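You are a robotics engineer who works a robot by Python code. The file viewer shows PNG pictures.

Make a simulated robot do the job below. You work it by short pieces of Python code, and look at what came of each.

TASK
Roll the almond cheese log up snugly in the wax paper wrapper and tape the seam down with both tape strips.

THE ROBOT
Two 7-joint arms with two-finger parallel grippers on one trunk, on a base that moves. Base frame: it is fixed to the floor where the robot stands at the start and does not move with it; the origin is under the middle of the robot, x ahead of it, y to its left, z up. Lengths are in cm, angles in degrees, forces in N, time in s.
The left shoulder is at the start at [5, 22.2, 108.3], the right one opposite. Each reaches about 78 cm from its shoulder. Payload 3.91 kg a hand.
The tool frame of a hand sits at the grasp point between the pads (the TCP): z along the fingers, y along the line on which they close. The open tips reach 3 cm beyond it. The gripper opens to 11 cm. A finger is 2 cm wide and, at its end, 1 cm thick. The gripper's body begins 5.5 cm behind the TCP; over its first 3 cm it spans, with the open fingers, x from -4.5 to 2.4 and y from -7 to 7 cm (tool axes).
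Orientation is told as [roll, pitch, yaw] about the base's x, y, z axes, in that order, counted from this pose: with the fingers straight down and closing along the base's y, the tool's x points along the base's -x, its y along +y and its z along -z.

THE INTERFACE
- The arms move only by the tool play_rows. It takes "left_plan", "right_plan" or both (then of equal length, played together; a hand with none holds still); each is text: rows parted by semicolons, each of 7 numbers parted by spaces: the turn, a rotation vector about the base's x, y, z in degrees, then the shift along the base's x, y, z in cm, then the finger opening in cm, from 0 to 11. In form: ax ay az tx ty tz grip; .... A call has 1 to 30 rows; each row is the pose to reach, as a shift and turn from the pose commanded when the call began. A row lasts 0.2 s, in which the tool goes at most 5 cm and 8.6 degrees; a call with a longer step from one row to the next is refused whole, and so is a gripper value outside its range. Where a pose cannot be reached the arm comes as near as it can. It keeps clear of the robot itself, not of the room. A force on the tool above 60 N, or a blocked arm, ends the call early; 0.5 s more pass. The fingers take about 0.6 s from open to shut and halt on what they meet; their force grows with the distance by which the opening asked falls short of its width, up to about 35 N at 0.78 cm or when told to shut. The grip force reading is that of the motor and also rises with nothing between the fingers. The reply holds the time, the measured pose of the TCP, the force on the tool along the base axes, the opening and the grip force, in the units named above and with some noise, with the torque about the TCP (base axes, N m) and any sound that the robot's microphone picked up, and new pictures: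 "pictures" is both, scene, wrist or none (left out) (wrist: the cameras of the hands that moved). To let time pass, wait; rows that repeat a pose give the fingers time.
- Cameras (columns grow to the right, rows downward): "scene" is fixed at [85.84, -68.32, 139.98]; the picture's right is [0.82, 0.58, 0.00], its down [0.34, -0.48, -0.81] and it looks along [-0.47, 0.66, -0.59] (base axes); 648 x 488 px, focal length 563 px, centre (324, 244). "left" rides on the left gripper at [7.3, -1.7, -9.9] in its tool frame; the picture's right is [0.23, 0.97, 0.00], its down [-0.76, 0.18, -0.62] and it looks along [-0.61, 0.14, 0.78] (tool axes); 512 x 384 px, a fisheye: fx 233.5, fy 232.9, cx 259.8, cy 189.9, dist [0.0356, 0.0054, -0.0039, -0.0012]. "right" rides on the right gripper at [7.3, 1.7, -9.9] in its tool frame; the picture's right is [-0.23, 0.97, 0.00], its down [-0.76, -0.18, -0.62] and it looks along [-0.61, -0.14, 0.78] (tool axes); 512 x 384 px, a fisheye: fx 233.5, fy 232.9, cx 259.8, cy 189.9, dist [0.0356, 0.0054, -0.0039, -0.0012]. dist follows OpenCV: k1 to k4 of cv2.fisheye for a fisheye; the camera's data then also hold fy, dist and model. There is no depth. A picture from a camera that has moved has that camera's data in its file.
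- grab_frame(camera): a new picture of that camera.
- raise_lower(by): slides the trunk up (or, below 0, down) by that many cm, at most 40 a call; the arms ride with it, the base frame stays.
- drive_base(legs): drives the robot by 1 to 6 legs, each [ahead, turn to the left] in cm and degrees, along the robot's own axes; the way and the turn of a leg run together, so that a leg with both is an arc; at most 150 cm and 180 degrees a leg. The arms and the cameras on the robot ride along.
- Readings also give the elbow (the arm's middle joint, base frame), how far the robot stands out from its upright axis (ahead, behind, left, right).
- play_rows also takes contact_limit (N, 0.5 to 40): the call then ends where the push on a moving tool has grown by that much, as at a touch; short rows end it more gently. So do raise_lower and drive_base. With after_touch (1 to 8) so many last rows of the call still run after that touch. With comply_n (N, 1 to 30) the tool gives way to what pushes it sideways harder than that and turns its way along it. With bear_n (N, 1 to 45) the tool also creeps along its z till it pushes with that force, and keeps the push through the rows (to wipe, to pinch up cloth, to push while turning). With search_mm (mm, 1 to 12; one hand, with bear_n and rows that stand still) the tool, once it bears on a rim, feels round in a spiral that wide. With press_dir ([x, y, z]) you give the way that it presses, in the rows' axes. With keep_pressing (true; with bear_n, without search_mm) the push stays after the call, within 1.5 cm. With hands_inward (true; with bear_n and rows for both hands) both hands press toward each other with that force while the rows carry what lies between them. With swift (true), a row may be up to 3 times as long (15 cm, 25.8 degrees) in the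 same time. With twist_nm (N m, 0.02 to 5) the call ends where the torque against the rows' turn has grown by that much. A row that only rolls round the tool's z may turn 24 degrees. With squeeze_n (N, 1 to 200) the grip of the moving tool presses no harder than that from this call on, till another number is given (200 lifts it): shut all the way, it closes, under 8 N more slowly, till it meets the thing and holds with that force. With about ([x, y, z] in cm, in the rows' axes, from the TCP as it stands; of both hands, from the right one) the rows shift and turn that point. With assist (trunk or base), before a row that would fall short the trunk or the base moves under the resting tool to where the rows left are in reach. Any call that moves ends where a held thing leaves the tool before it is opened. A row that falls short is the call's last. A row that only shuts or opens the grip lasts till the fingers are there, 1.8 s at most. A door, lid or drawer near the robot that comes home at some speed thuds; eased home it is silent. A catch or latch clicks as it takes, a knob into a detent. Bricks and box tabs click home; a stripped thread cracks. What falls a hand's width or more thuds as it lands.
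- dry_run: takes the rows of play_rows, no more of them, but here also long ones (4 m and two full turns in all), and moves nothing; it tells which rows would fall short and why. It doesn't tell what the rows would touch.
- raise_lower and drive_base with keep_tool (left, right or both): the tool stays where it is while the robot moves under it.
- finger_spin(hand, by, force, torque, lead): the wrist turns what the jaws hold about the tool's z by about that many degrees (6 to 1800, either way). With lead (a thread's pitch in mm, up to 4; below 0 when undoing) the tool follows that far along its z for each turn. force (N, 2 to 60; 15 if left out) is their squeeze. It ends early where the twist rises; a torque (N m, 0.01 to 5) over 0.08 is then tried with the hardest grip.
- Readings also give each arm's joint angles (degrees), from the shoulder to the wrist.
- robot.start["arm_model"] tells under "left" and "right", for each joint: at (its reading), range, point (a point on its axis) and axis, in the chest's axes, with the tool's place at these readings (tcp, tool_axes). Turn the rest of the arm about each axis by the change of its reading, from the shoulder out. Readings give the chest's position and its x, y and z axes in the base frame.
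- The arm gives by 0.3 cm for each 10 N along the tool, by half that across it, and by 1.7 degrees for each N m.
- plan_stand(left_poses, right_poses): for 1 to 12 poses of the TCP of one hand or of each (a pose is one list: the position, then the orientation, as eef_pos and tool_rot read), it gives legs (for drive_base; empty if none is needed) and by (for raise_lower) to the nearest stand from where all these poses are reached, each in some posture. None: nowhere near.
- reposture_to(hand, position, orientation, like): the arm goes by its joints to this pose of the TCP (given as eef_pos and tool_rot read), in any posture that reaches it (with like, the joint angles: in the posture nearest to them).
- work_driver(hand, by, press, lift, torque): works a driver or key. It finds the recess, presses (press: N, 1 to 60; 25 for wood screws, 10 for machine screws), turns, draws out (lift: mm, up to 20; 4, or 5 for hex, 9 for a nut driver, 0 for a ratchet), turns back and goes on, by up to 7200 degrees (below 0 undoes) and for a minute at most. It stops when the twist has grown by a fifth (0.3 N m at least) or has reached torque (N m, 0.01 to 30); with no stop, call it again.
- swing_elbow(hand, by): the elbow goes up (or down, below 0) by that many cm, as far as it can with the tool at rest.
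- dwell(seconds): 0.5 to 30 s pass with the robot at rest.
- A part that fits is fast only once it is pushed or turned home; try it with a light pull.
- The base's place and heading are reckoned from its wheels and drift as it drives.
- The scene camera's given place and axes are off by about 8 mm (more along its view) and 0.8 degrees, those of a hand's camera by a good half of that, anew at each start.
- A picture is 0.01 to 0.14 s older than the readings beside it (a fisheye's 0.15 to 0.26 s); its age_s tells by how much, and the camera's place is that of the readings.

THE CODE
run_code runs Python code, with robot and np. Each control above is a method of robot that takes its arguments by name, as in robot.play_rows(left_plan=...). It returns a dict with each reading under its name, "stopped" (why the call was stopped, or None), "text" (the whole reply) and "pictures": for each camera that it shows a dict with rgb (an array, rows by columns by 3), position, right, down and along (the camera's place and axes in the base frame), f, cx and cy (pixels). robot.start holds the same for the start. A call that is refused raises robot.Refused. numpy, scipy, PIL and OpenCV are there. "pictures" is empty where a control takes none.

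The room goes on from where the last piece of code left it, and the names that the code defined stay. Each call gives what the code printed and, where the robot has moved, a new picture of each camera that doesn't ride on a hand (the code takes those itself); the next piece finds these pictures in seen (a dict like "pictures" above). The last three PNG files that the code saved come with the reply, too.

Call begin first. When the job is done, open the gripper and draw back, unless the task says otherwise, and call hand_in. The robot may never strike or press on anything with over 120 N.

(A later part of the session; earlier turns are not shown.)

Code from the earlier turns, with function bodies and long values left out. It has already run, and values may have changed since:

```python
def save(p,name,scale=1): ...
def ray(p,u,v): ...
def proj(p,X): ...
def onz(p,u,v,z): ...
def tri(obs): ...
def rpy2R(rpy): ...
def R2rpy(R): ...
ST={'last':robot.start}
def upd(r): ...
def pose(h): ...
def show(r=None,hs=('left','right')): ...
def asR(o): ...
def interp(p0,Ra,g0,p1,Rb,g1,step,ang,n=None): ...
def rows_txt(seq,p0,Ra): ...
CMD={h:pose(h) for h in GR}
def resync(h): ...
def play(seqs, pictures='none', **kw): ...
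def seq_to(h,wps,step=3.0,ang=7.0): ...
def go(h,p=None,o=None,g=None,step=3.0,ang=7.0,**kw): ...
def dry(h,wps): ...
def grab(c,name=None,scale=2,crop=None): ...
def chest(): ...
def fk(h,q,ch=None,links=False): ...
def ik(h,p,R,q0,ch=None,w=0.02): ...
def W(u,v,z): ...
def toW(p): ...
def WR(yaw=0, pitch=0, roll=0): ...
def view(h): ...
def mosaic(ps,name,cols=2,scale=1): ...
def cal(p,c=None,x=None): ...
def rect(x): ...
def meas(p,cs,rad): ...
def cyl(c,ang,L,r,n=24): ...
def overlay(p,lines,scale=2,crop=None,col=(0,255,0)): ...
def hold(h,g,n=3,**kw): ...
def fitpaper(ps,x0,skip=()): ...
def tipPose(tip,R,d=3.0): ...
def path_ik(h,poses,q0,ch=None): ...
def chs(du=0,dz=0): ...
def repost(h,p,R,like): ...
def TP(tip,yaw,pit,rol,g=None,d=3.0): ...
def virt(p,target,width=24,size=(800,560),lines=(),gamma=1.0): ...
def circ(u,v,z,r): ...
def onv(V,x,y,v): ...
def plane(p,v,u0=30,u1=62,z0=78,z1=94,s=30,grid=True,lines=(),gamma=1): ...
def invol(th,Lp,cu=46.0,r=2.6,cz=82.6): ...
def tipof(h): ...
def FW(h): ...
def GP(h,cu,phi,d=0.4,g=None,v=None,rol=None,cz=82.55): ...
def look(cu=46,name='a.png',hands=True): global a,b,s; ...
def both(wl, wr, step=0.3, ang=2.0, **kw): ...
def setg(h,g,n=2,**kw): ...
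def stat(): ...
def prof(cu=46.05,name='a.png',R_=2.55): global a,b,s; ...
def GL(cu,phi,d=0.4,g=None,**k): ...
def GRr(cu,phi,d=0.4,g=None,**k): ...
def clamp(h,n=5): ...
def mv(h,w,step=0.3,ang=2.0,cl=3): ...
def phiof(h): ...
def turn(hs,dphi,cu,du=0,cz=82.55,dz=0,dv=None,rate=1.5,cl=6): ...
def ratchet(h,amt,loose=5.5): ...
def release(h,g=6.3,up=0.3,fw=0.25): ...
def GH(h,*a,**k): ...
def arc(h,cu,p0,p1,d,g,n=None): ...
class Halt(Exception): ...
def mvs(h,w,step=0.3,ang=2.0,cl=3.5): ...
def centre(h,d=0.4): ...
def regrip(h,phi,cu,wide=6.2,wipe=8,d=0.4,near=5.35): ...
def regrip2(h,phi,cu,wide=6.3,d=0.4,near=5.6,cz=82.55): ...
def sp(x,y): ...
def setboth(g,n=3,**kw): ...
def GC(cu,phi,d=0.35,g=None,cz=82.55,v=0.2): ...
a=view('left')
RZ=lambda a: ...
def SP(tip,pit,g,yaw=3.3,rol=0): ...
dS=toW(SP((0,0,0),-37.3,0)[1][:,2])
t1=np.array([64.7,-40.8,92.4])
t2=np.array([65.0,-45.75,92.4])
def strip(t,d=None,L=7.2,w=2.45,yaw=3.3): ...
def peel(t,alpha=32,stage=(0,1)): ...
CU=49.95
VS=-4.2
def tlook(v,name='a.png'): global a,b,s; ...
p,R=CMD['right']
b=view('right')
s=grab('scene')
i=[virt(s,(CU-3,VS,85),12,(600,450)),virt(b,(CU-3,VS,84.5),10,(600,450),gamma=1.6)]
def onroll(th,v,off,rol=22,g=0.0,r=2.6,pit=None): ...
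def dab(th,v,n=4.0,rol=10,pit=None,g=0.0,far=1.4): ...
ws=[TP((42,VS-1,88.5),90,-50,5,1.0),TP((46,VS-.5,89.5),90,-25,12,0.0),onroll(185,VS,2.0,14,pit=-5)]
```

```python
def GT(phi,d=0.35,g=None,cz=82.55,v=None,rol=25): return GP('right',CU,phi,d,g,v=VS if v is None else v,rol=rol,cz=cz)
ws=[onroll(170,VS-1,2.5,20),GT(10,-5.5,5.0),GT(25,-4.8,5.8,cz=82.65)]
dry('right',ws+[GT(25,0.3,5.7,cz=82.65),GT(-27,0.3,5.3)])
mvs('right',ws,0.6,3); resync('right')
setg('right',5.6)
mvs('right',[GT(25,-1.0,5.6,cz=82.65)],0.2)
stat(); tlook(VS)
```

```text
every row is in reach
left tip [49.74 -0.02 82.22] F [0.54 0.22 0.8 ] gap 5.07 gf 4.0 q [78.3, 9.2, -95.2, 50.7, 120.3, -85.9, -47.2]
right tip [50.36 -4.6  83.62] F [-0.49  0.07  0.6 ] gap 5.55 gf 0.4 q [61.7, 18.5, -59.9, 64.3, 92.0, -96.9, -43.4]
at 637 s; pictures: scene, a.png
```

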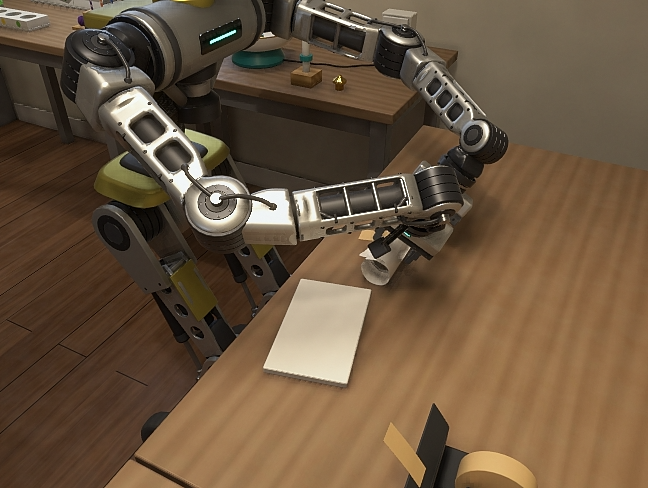

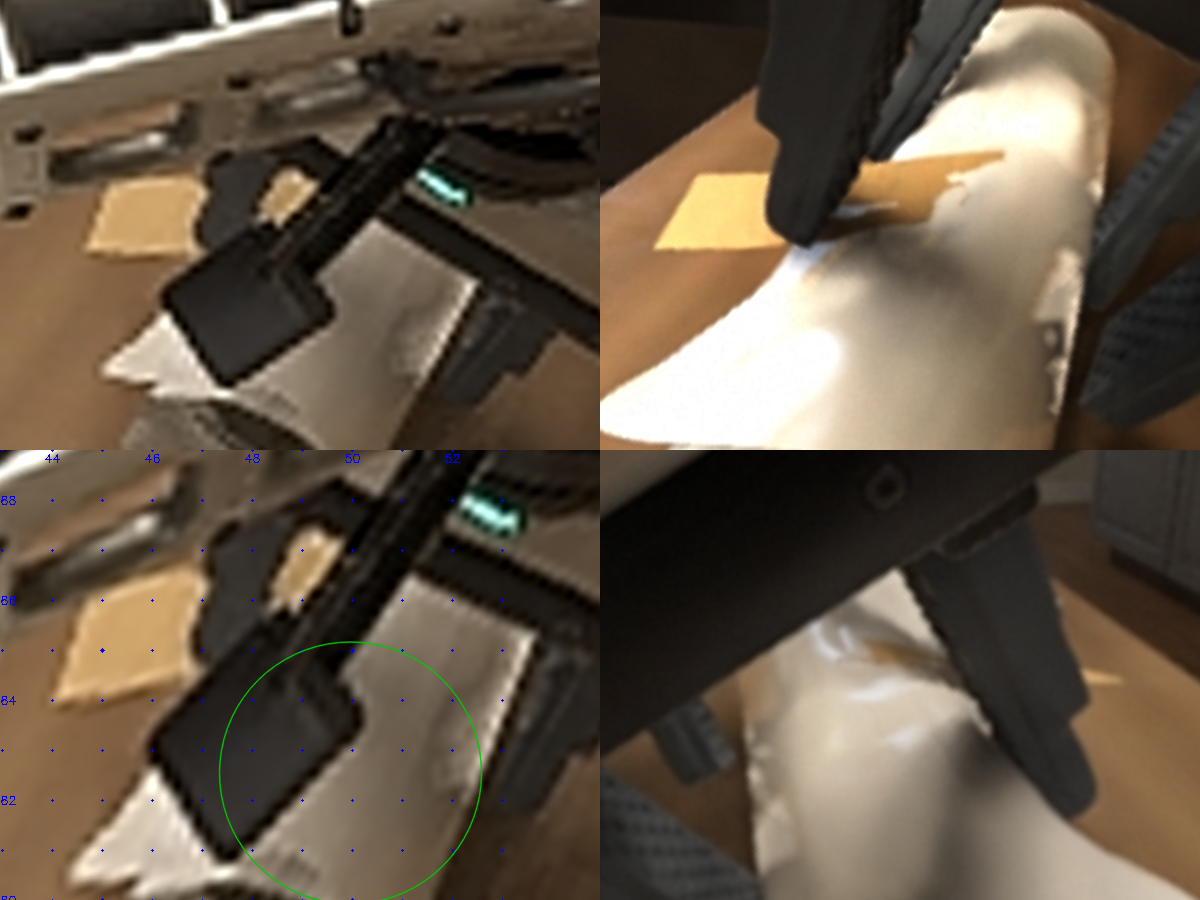

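```python
mvs('right',[GT(25,0.3,5.5,cz=82.6)],0.12,cl=4)
setg('right',5.33)
mvs('right',[GT(p,0.35,5.33) for p in np.linspace(25,0,6)[1:]],0.3,2,cl=4)
stat(); b1=view('right')
mvs('right',[GT(p,0.35,5.33) for p in np.linspace(0,-27,6)[1:]],0.3,2,cl=4)
clamp('right',8); stat(); tlook(VS)
mosaic([virt(b1,(CU-1,VS,83.5),10,(600,450),gamma=1.6)],'b.png',1)
```

```text
left tip [49.76 -0.03 82.22] F [-0.03  0.51 -0.5 ] gap 5.07 gf 2.9 q [78.3, 9.2, -95.2, 50.7, 120.3, -85.9, -47.2]
right tip [49.87 -4.1  82.22] F [-0.47 -0.44 -0.5 ] gap 5.33 gf 0.1 q [55.8, 29.7, -62.7, 92.7, 75.8, -78.9, -36.6]
left tip [49.79 -0.01 82.22] F [1.45 0.9  0.3 ] gap 5.07 gf 3.4 q [78.3, 9.2, -95.2, 50.7, 120.2, -85.8, -47.1]
right tip [50.02 -4.16 82.23] F [-1.35 -0.92 -0.4 ] gap 5.12 gf 9.2 q [47.9, 37.6, -65.9, 112.8, 46.1, -64.3, -28.3]
at 654 s; pictures: scene, a.png, b.png
```

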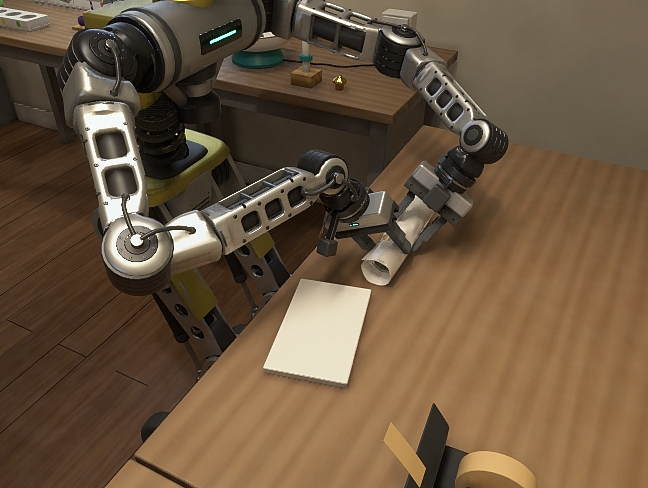

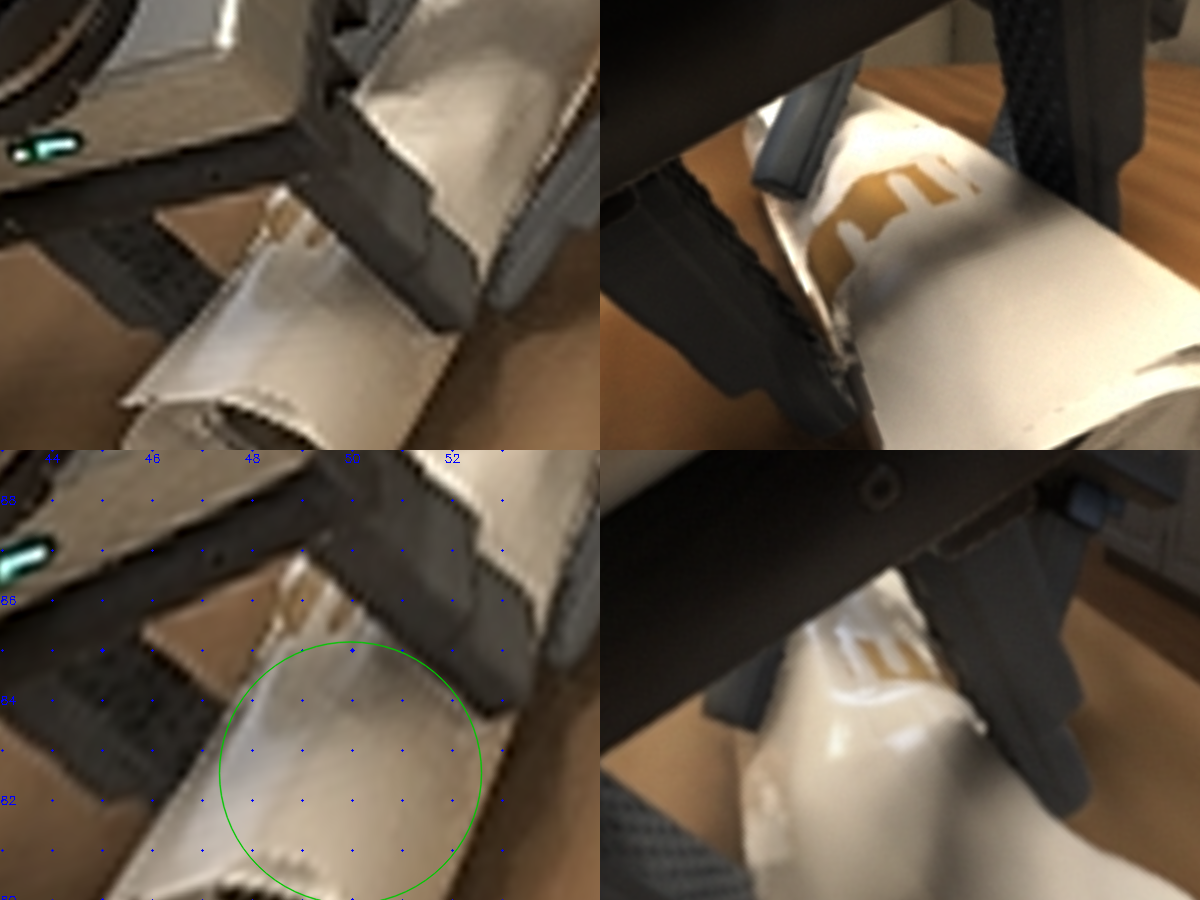

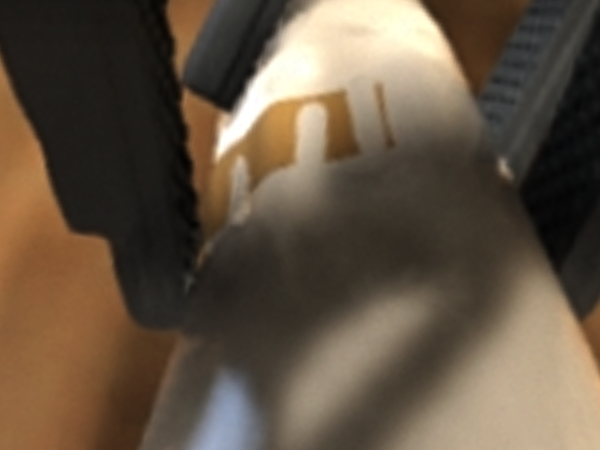

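```python
def pressround(GTf,phis,n=8):
    for ph in phis:
        setg('right',5.7); mvs('right',[GTf(ph,0.35,5.7,cz=82.6)],0.3,2.5,cl=4); clamp('right',n); robot.dwell(seconds=0.6)
pressround(GT,[-14,-1,12,24])
release('right',6.6,0.5,0.0); resync('right')
mvs('right',[GT(18,-2,7,cz=83),GT(5,-6,7.5,cz=83)],0.6,3)
play({'right':seq_to('right',[TP((45,-3,92),90,-35,15,8),TP((43.5,0,87.5),90,-60,12,8)],1.5,4)},contact_limit=4); show()
b=view('right'); s=grab('scene')
mosaic([virt(b,(CU-1,-3,83),16,(900,560),gamma=1.2),virt(s,(CU-1,-3,83),20,(900,560))],'a.png',1)
```

```text
left pos [50.47, 8.39, 84.65] rot [-31.4, -17.4, -71.3] F [-0.2, -0.1, -0.5] T [0.0, -0.03, 0.0] gap 5.07 gf 4.4 q [78.2, 9.1, -95.3, 50.6, 120.2, -85.8, -47.3]
right pos [40.85, 5.31, 88.89] rot [-60.5, -6.0, 108.8] F [-0.3, 0.4, 0.1] T [0.02, 0.0, 0.05] gap 7.93 gf 0.0 q [53.5, 24.5, -95.4, 130.7, -9.6, -94.6, 2.3]
at 687 s; pictures: scene, a.png
```

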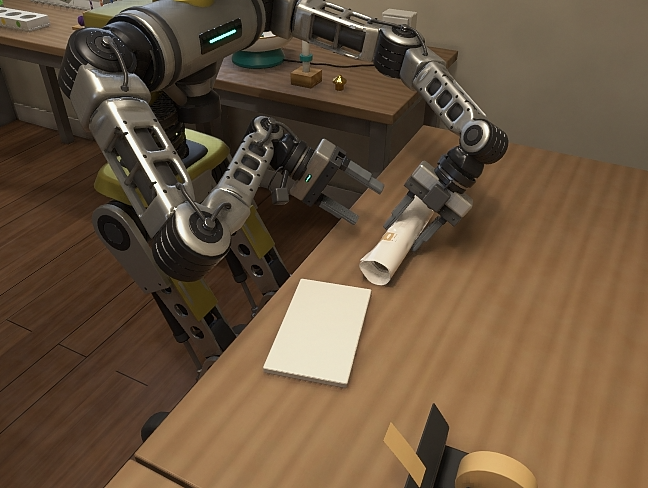

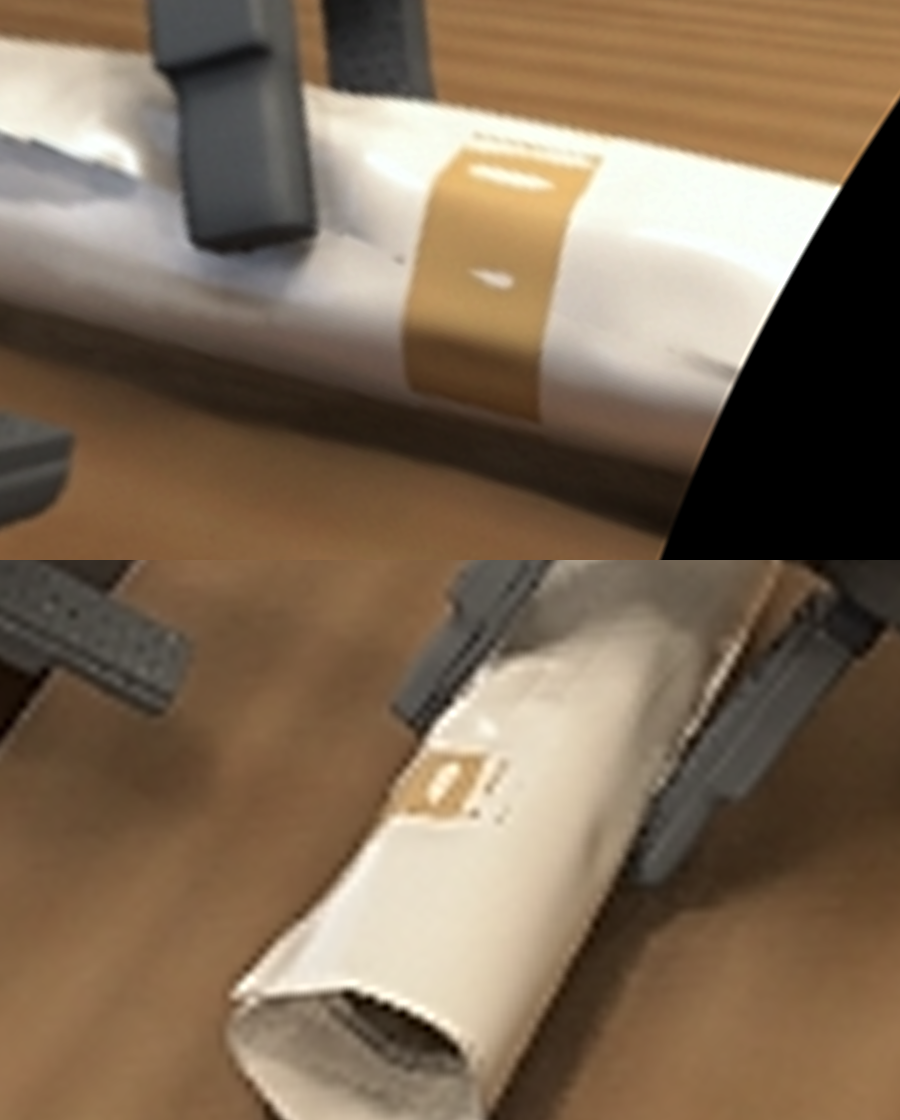

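```python
o2=t2-t1
pp=[SP(np.array(x)+o2,pit,0) for x,pit in [((66.1,-40.7,91.48),-35),((66.6,-40.68,91.72),-32),((67.1,-40.65,91.85),-30),((67.8,-40.62,91.95),-28),((68.5,-40.6,92.1),-27),((68.9,-40.6,92.8),-27),((68.7,-40.6,94.6),-27)]]
ws=[TP((44,-12,95),90,-35,10,6),TP((54,-34,100),90,-35,5,4),SP(t2-4*dS,-37.3,2.4),SP(t2-1.0*dS,-37.3,2.4)]
dry('right',ws+[SP(t2+1.5*dS,-37.3,2.0)]+pp)
play({'right':seq_to('right',ws[:3],2.5,5)}); resync('right')
mvs('right',ws[3:],0.5)
stat()
b=view('right'); s=grab('scene')
mosaic([virt(b,t2,10,(660,480),lines=[strip(t2)]),virt(s,t2,14,(660,480),lines=[strip(t2)])],'a.png',2)
```

```text
every row is in reach
left tip [49.75 -0.01 82.21] F [0.94 0.87 0.  ] gap 5.07 gf 3.9 q [78.3, 9.2, -95.2, 50.7, 120.3, -85.9, -47.2]
right tip [ 64.42 -45.78  93.4 ] F [0.21 0.07 0.6 ] gap 2.57 gf 0.0 q [66.4, 65.0, -59.9, 75.9, 74.7, -58.4, -84.3]
at 696 s; pictures: scene, a.png
```

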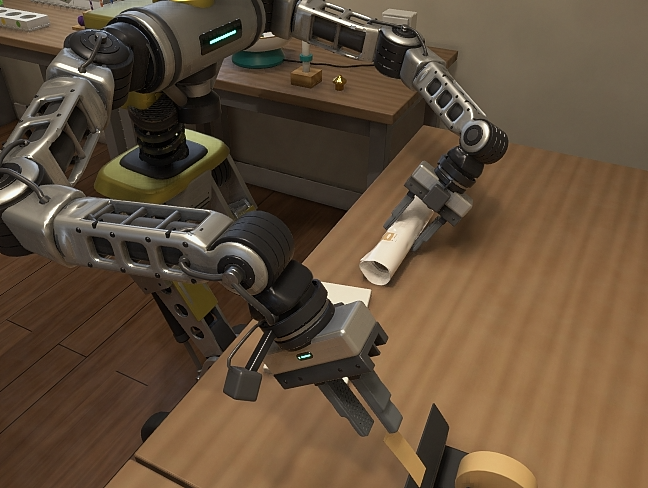

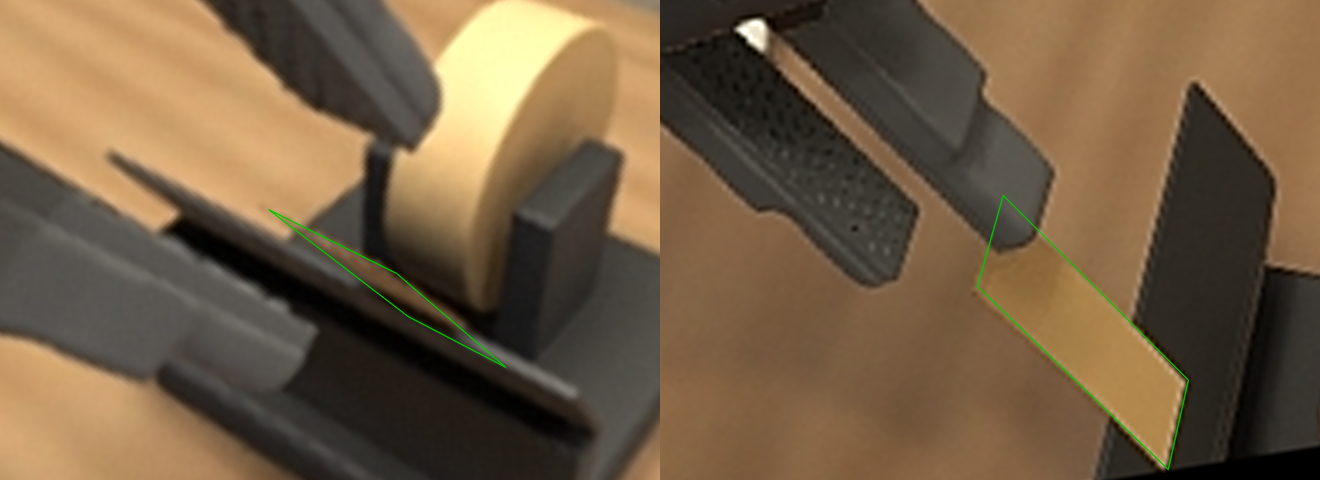

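```python
resync('right')
mvs('right',[SP(t2+1.5*dS,-37.3,2.0)],0.3)
setg('right',0.6); hold('right',0,4,squeeze_n=12); stat()
resync('right'); ims=[]
for i,w in enumerate(pp):
    r=mv('right',[w],0.1,1.5,cl=7); r2=upd(robot.dwell(seconds=0.6)); print(i,tipof('right'),toW(r2['right_mean force']),r2['right_finger_gap'])
    if i in(2,4,6): ims.append(virt(grab('scene'),t2+[3,0,-2],12,(440,400)))
    if r['stopped']: break
mosaic(ims,'a.png',3)
```

```text
left tip [49.76 -0.02 82.21] F [ 0.17 -0.23 -0.7 ] gap 5.07 gf 3.4 q [78.3, 9.2, -95.2, 50.7, 120.3, -85.9, -47.2]
right tip [ 65.95 -45.8   91.01] F [ 0.4  -0.06 -0.2 ] gap 0.17 gf 10.3 q [65.5, 61.2, -60.1, 70.2, 74.7, -56.4, -87.1]
0 [ 66.56 -45.69  91.28] [ 2.13 -1.55 -3.28] 0.17
1 [ 66.98 -45.5   91.67] [ 1.64 -0.99 -4.83] 0.17
2 [ 67.43 -45.59  91.76] [ 1.09 -0.24 -4.2 ] 0.17
3 [ 68.06 -45.52  91.93] [ 0.16 -0.12 -2.23] 0.17
4 [ 68.85 -45.5   91.95] [-0.12 -0.13 -2.58] 0.17
5 [ 69.12 -45.48  92.71] [ 0.04 -0.07 -1.57] 0.17
6 [ 68.95 -45.41  94.57] [0.13 0.05 0.14] 0.17
at 727 s; pictures: scene, a.png
```

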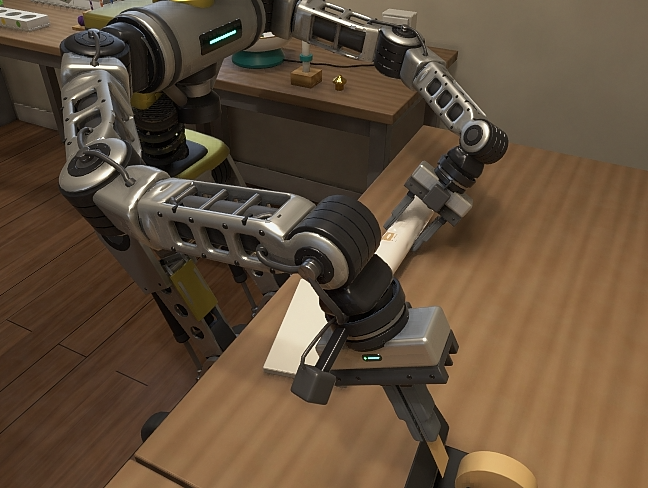

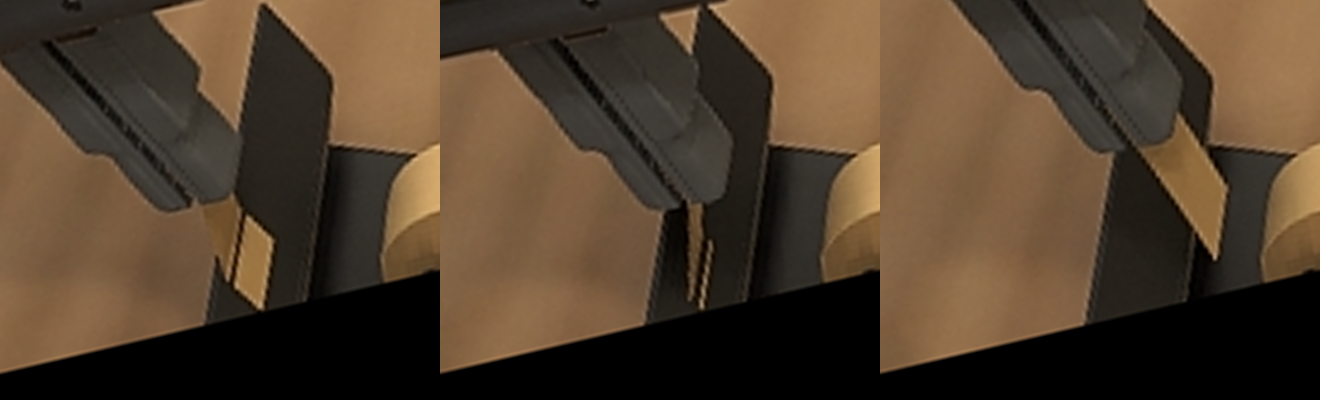

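```python
resync('right')
play({'right':seq_to('right',[SP((68,-44.5,97),-27,0),TP((61,-34,98),90,-35,0,0),TP((55,-24,94),90,-55,0,0)],1.2,3)})
stat()
b=view('right'); s=grab('scene'); tp=tipof('right')
k=dict(u0=52,u1=64,z0=87,z1=96,s=50)
mosaic([virt(s,tp+[2,0,-1.5],12,(600,450)),virt(b,tp+[2,0,-1.5],10,(600,450)),plane(s,tp[1]-1.22,**k),plane(b,tp[1]-1.22,**k)],'a.png',2)
VS2=4.0
for pit in (-60,-55,-50):
    dry('right',[TP((45,-10,91),90,pit,0,0),TP((41.5,-3,89.5),90,pit,0,0),TP((41.5,VS2,89.5),90,pit,0,0),TP((46.3,VS2,89.5),90,pit,0,0),TP((45.5,VS2,85.2),90,pit,0,0),TP((42.6,VS2,85.2),90,pit,0,0),TP((42.6,-4,89),90,pit,0,0)])
```

```text
left tip [49.75 -0.02 82.21] F [-0.04  0.41  0.1 ] gap 5.07 gf 3.3 q [78.9, 9.5, -95.0, 51.4, 120.5, -86.2, -46.6]
right tip [ 55.04 -23.95  94.05] F [-0.17 -0.48 -0.7 ] gap 0.17 gf 10.6 q [59.9, 65.2, -68.7, 129.2, 26.3, -68.7, -20.1]
every row is in reach
every row is in reach
every row is in reach
at 738 s; pictures: scene, a.png
```

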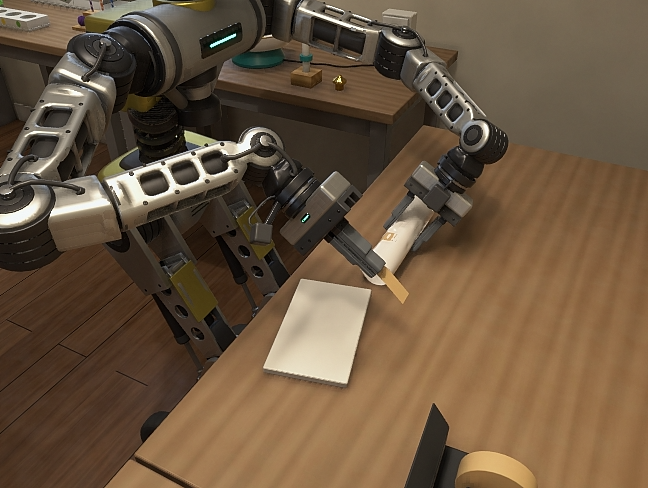

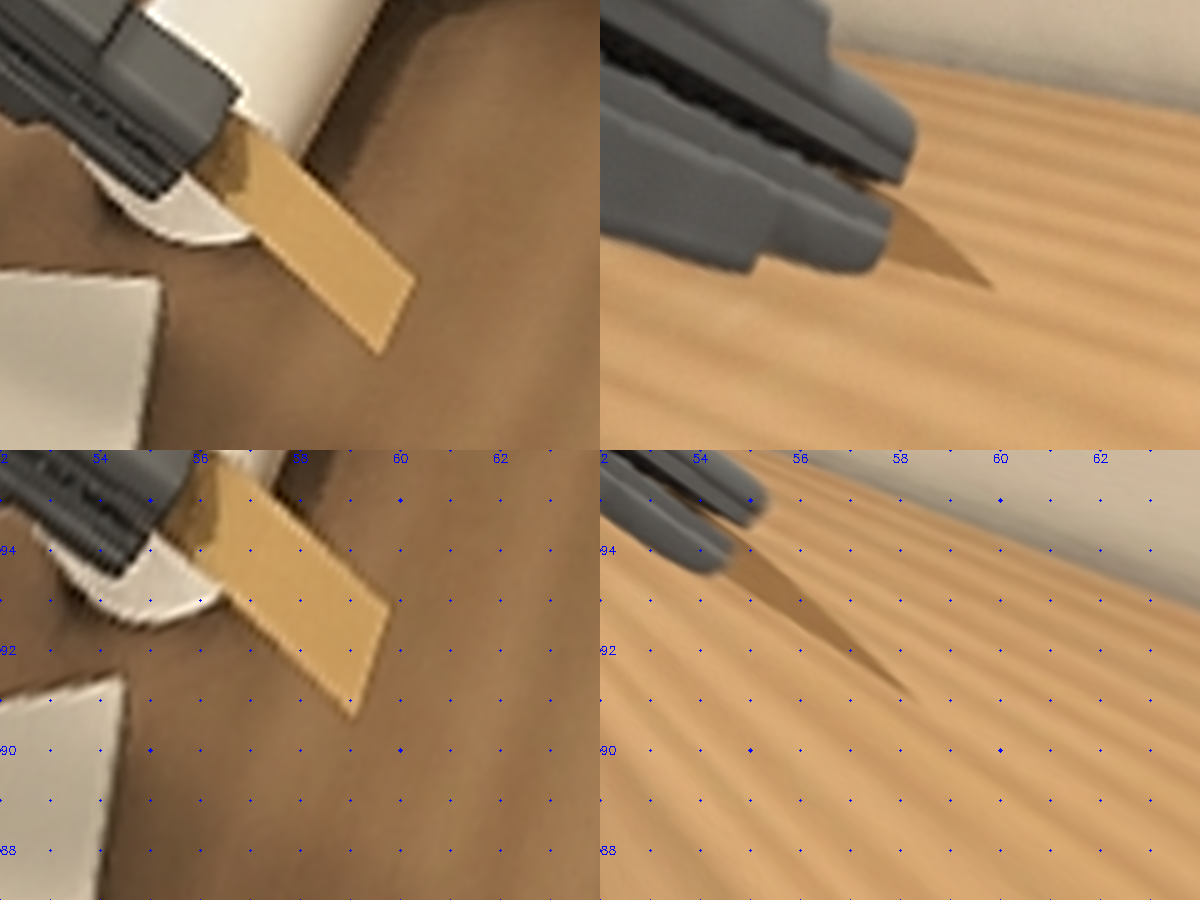

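```python
VS2=4.3
ws=[TP((45,-12,91.5),90,-58,0,0),TP((41.3,-4,89.7),90,-58,0,0),TP((41.3,5.0,89.7),90,-58,0,0)]
r=play({'right':seq_to('right',ws,1.2,3)},contact_limit=5); resync('right')
mvs('right',[TP((46.5,4.8,89.7),90,-58,0,0),TP((46.55,VS2,89.2),90,-58,0,0)],0.4)
stat(); tlook(VS2)
mosaic([a,b],'b.png',2,1.3)
```

```text
left tip [49.75 -0.02 82.21] F [ 0.64  0.21 -0.3 ] gap 5.07 gf 3.7 q [78.9, 9.5, -95.0, 51.4, 120.5, -86.2, -46.6]
right tip [46.38  4.43 89.04] F [ 0.51 -0.68 -0.1 ] gap 0.17 gf 10.6 q [29.1, 0.4, -67.8, 115.7, -27.1, -102.3, -30.9]
at 762 s; pictures: scene, a.png, b.png
```

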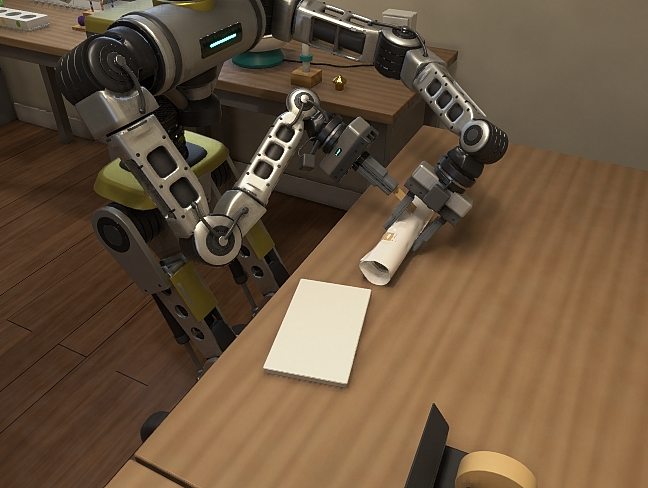

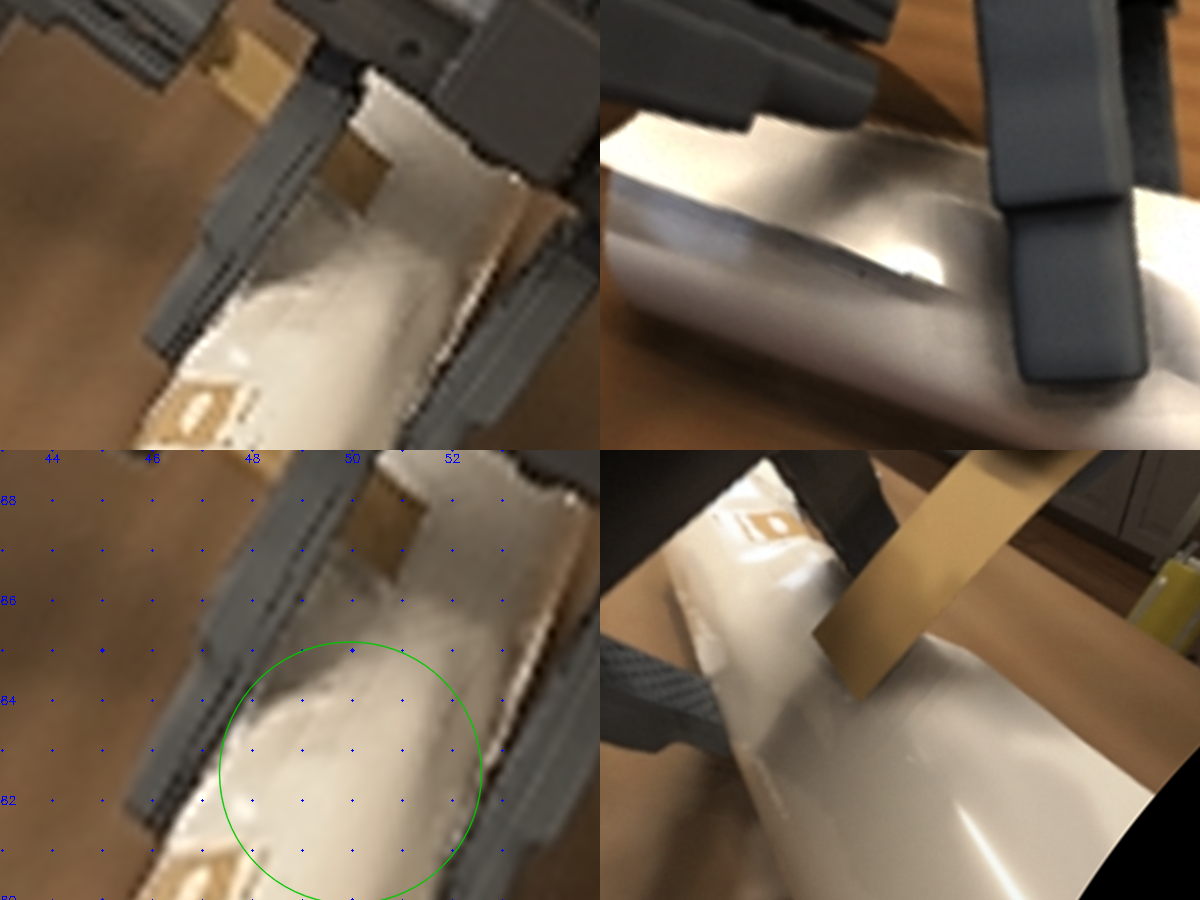

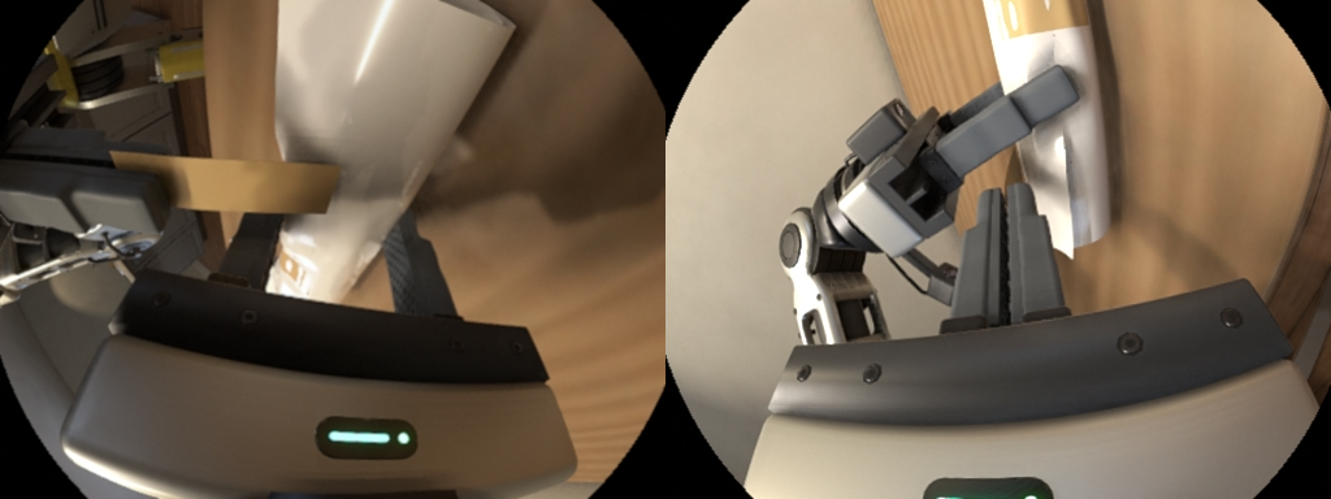

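```python
print(toW(ST['last']['right_elbow']))
resync('right')
mvs('right',[TP((46.5,VS2,87.7),90,-58,0,0),TP((46.05,VS2,86.6),90,-59,0,0),TP((45.7,VS2,85.4),90,-60,0,0),TP((45.55,VS2,84.7),90,-60,0,0)],0.15)
stat(); tlook(VS2); print(toW(ST['last']['right_elbow']))
```

```text
[ 24.27 -20.65  86.28]
left tip [49.75 -0.02 82.21] F [ 0.23  0.17 -0.1 ] gap 5.07 gf 4.4 q [78.9, 9.5, -95.0, 51.4, 120.5, -86.2, -46.6]
right tip [45.77  4.12 84.84] F [ 1.23 -0.58 -0.4 ] gap 0.17 gf 10.4 q [25.0, 4.1, -72.2, 112.6, -32.2, -95.9, -24.6]
[ 22.24 -22.34  85.59]
at 774 s; pictures: scene, a.png
```

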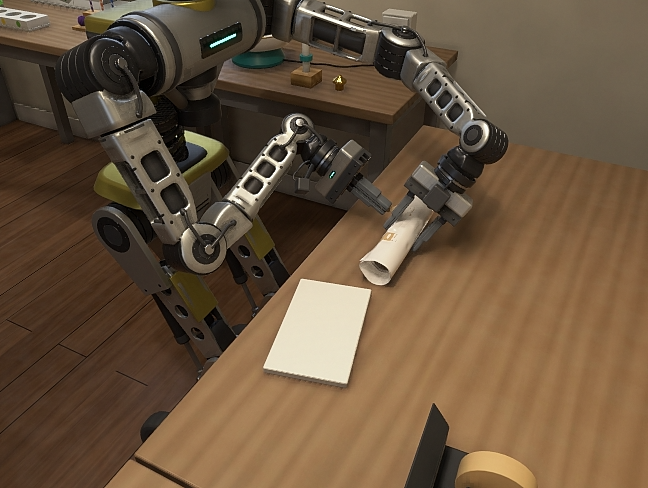

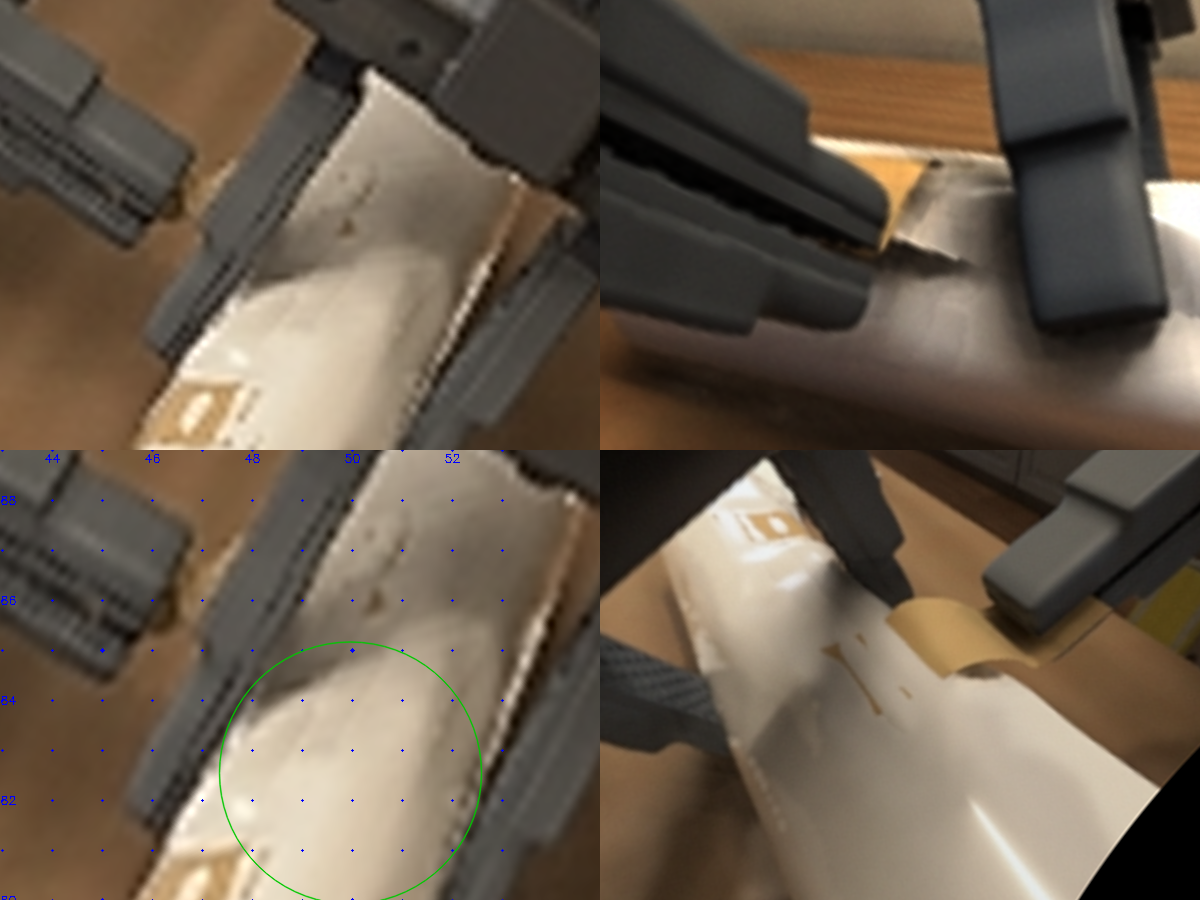

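```python
p,R=CMD['right']
mv('right',[(p+W(-0.35,0,0.1),R,0)],0.08,cl=2.5)
a1=view('left')
p,R=CMD['right']
play({'right':[(p,R,g) for g in (0.5,0.9,1.3,1.6)]})
mvs('right',[TP((44.2,VS2,84.9),90,-60,0,1.8),TP((42.3,VS2,85.3),90,-58,0,1.8)],0.2)
stat(); tlook(VS2); mosaic([virt(a1,(CU-1,VS2,84.5),12,(600,450))],'b.png',1)
```

```text
left tip [49.76 -0.02 82.2 ] F [ 0.39 -0.76 -0.1 ] gap 5.07 gf 3.4 q [78.9, 9.5, -95.0, 51.4, 120.5, -86.1, -46.6]
right tip [42.49  4.11 85.43] F [ 0.91  0.68 -0.4 ] gap 1.75 gf 0.1 q [22.6, 3.1, -74.2, 117.2, -33.8, -101.3, -26.3]
at 785 s; pictures: scene, a.png, b.png
```

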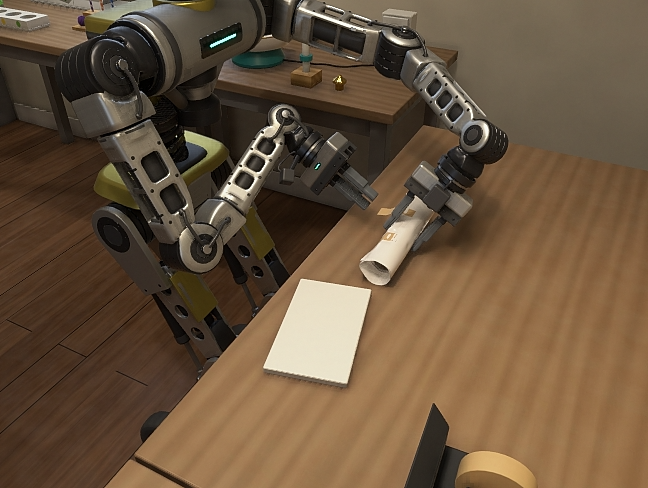

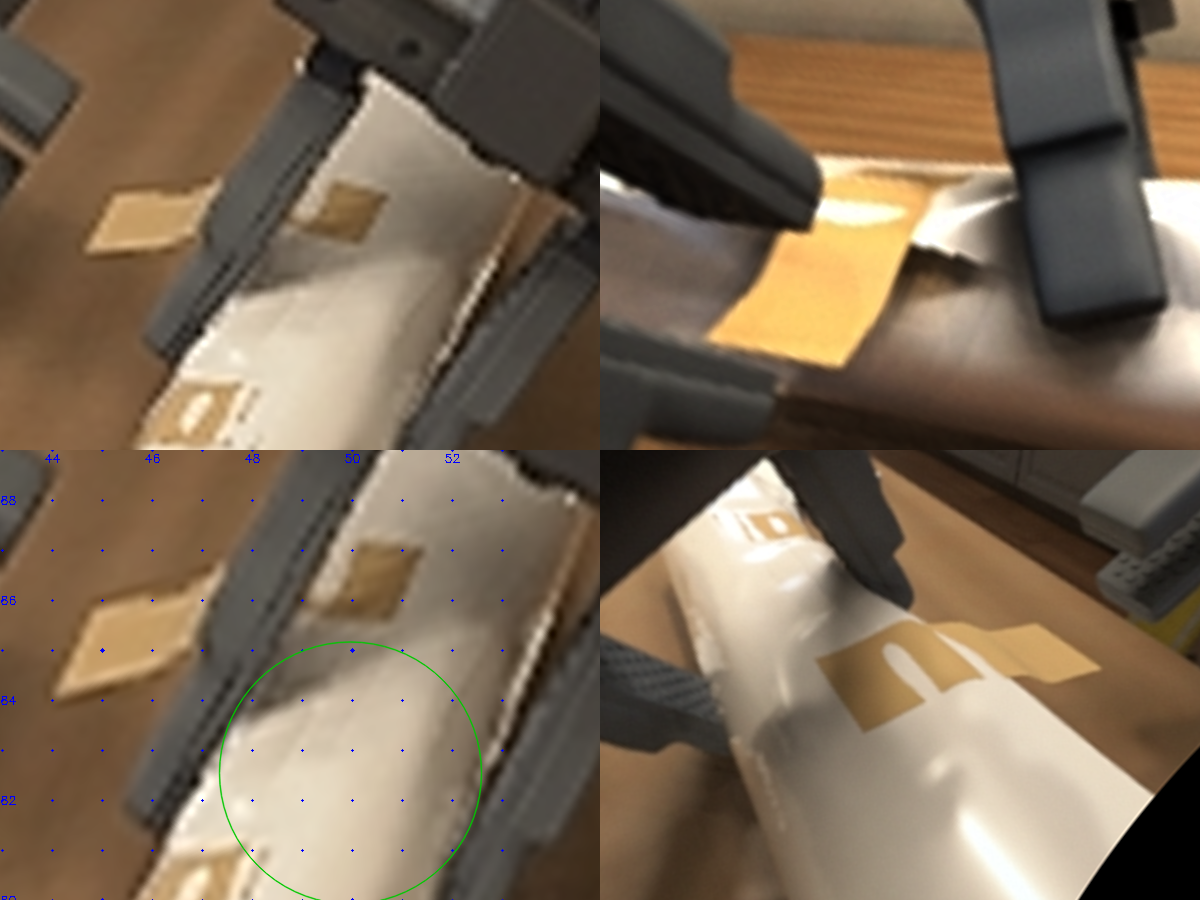

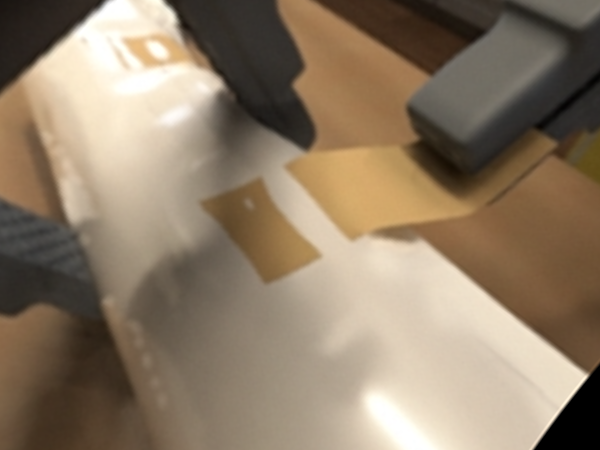

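```python
ws=[TP((41.5,VS2,88.5),90,-55,0,2.0),TP((42,-6,90.5),90,-42,8,4.0)]
dry('right',ws)
play({'right':seq_to('right',ws,1.0,3)},contact_limit=5); print(toW(ST['last']['right_elbow']))
r=upd(robot.swing_elbow(hand='right',by=15)); print(toW(r['right_elbow']),r['stopped']); resync('right')
ws=[GT(-15,-7.5,6.6),GT(0,-6,6.6)]
dry('right',ws+[GT(0,0.6,6.2)])
mvs('right',ws,1.0,3,cl=5); resync('right'); print(toW(ST['last']['right_elbow']))
mvs('right',[GT(0,-1,6.4),GT(0,0.6,6.0)],0.3)
clamp('right',7); stat()
```

```text
every row is in reach
[ 18.62 -24.91  84.15]
[ 31.61 -36.67  98.99] None
every row is in reach
[ 32.07 -37.65 101.15]
left tip [49.83 -0.01 82.32] F [3.24 0.03 0.2 ] gap 5.08 gf 3.4 q [79.0, 9.5, -95.0, 51.5, 120.4, -86.0, -46.4]
right tip [49.93 -4.02 81.91] F [-4.13  0.1  -0.6 ] gap 5.13 gf 9.1 q [57.0, 29.4, -63.5, 92.2, 76.8, -79.1, -36.6]
at 806 s; pictures: scene
```

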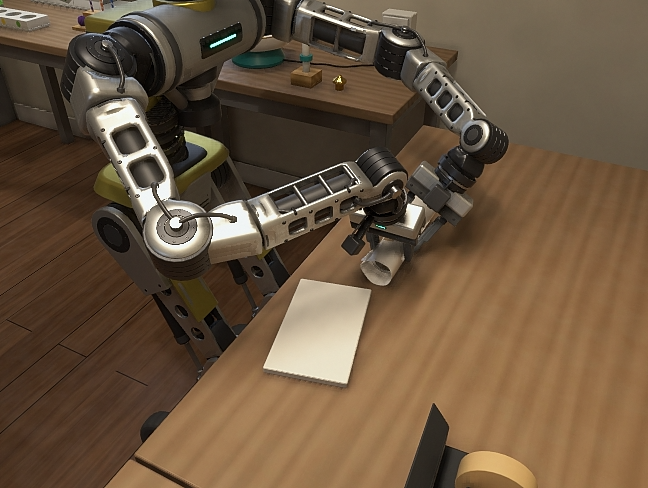

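```python
def onrollL(th,v,off,rol=-12,g=0.0,r=2.6,pit=None):
    t=np.radians(th); R=WR(-90,(th-180) if pit is None else pit,rol)
    tip=np.array([CU-(r+off)*np.sin(t),v,82.55-(r+off)*np.cos(t)])
    return (W(*tip)-3*R[:,2],R,g)
def dabH(h,th,v,n=4.0,pit=None,far=1.4,rol=None):
    f=(lambda off:onrollL(th,v,off,rol=rol or -12,pit=pit)) if h=='left' else (lambda off:onroll(th,v,off,rol or 14,pit=pit))
    mvs(h,[f(far)],0.5,3); resync(h)
    r=mv(h,[f(-0.5)],0.1,cl=2.5)
    t=np.radians(th); p,R=CMD[h]; go(h,p+W(np.sin(t),0,np.cos(t))*0.035*n)
    r=upd(robot.dwell(seconds=1.0)); tp=tipof(h)
    print('dab',th,'r=%.2f'%np.hypot(tp[0]-CU,tp[2]-82.55),toW(r[h+'_mean force']))
    mv(h,[f(far)],0.3,cl=None)
release('left',6.3,0.45,0.2); resync('left')
mvs('left',[GC(CU,27,-2,6.6,cz=82.9),GC(CU,20,-6.0,6.6,cz=82.9),GP('left',CU,8,-5.8,0.0,v=3.5,rol=-14)],0.6,3)
b=view('right'); i0=virt(b,(CU-1,3,84),12,(600,450),gamma=1.5)
dabH('left',188,VS2); dabH('left',162,VS2)
stat(); tlook(VS2); mosaic([i0],'b.png',1)
```

```text
STOPPED: stopped in row 15 (left hand): the force on the tool changed by as much as was asked; the commanded pose now lies on the row's line, as far along as the tool got
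dab 188 r=2.72 [-0.15  0.15  2.4 ]
STOPPED: stopped in row 17 (left hand): the force on the tool changed by as much as was asked; the commanded pose now lies on the row's line, as far along as the tool got
dab 162 r=2.78 [-0.41  0.06  2.38]
left tip [48.97  4.3  86.32] F [ 0.01 -0.61 -0.4 ] gap 0.01 gf 0.1 q [90.6, 31.9, -101.6, 111.5, 69.5, -64.8, -7.1]
right tip [50.15 -4.02 82.01] F [-0.23 -0.17  0.5 ] gap 5.16 gf 9.3 q [57.0, 29.4, -63.5, 92.2, 76.6, -79.0, -36.4]
at 831 s; pictures: scene, a.png, b.png
```

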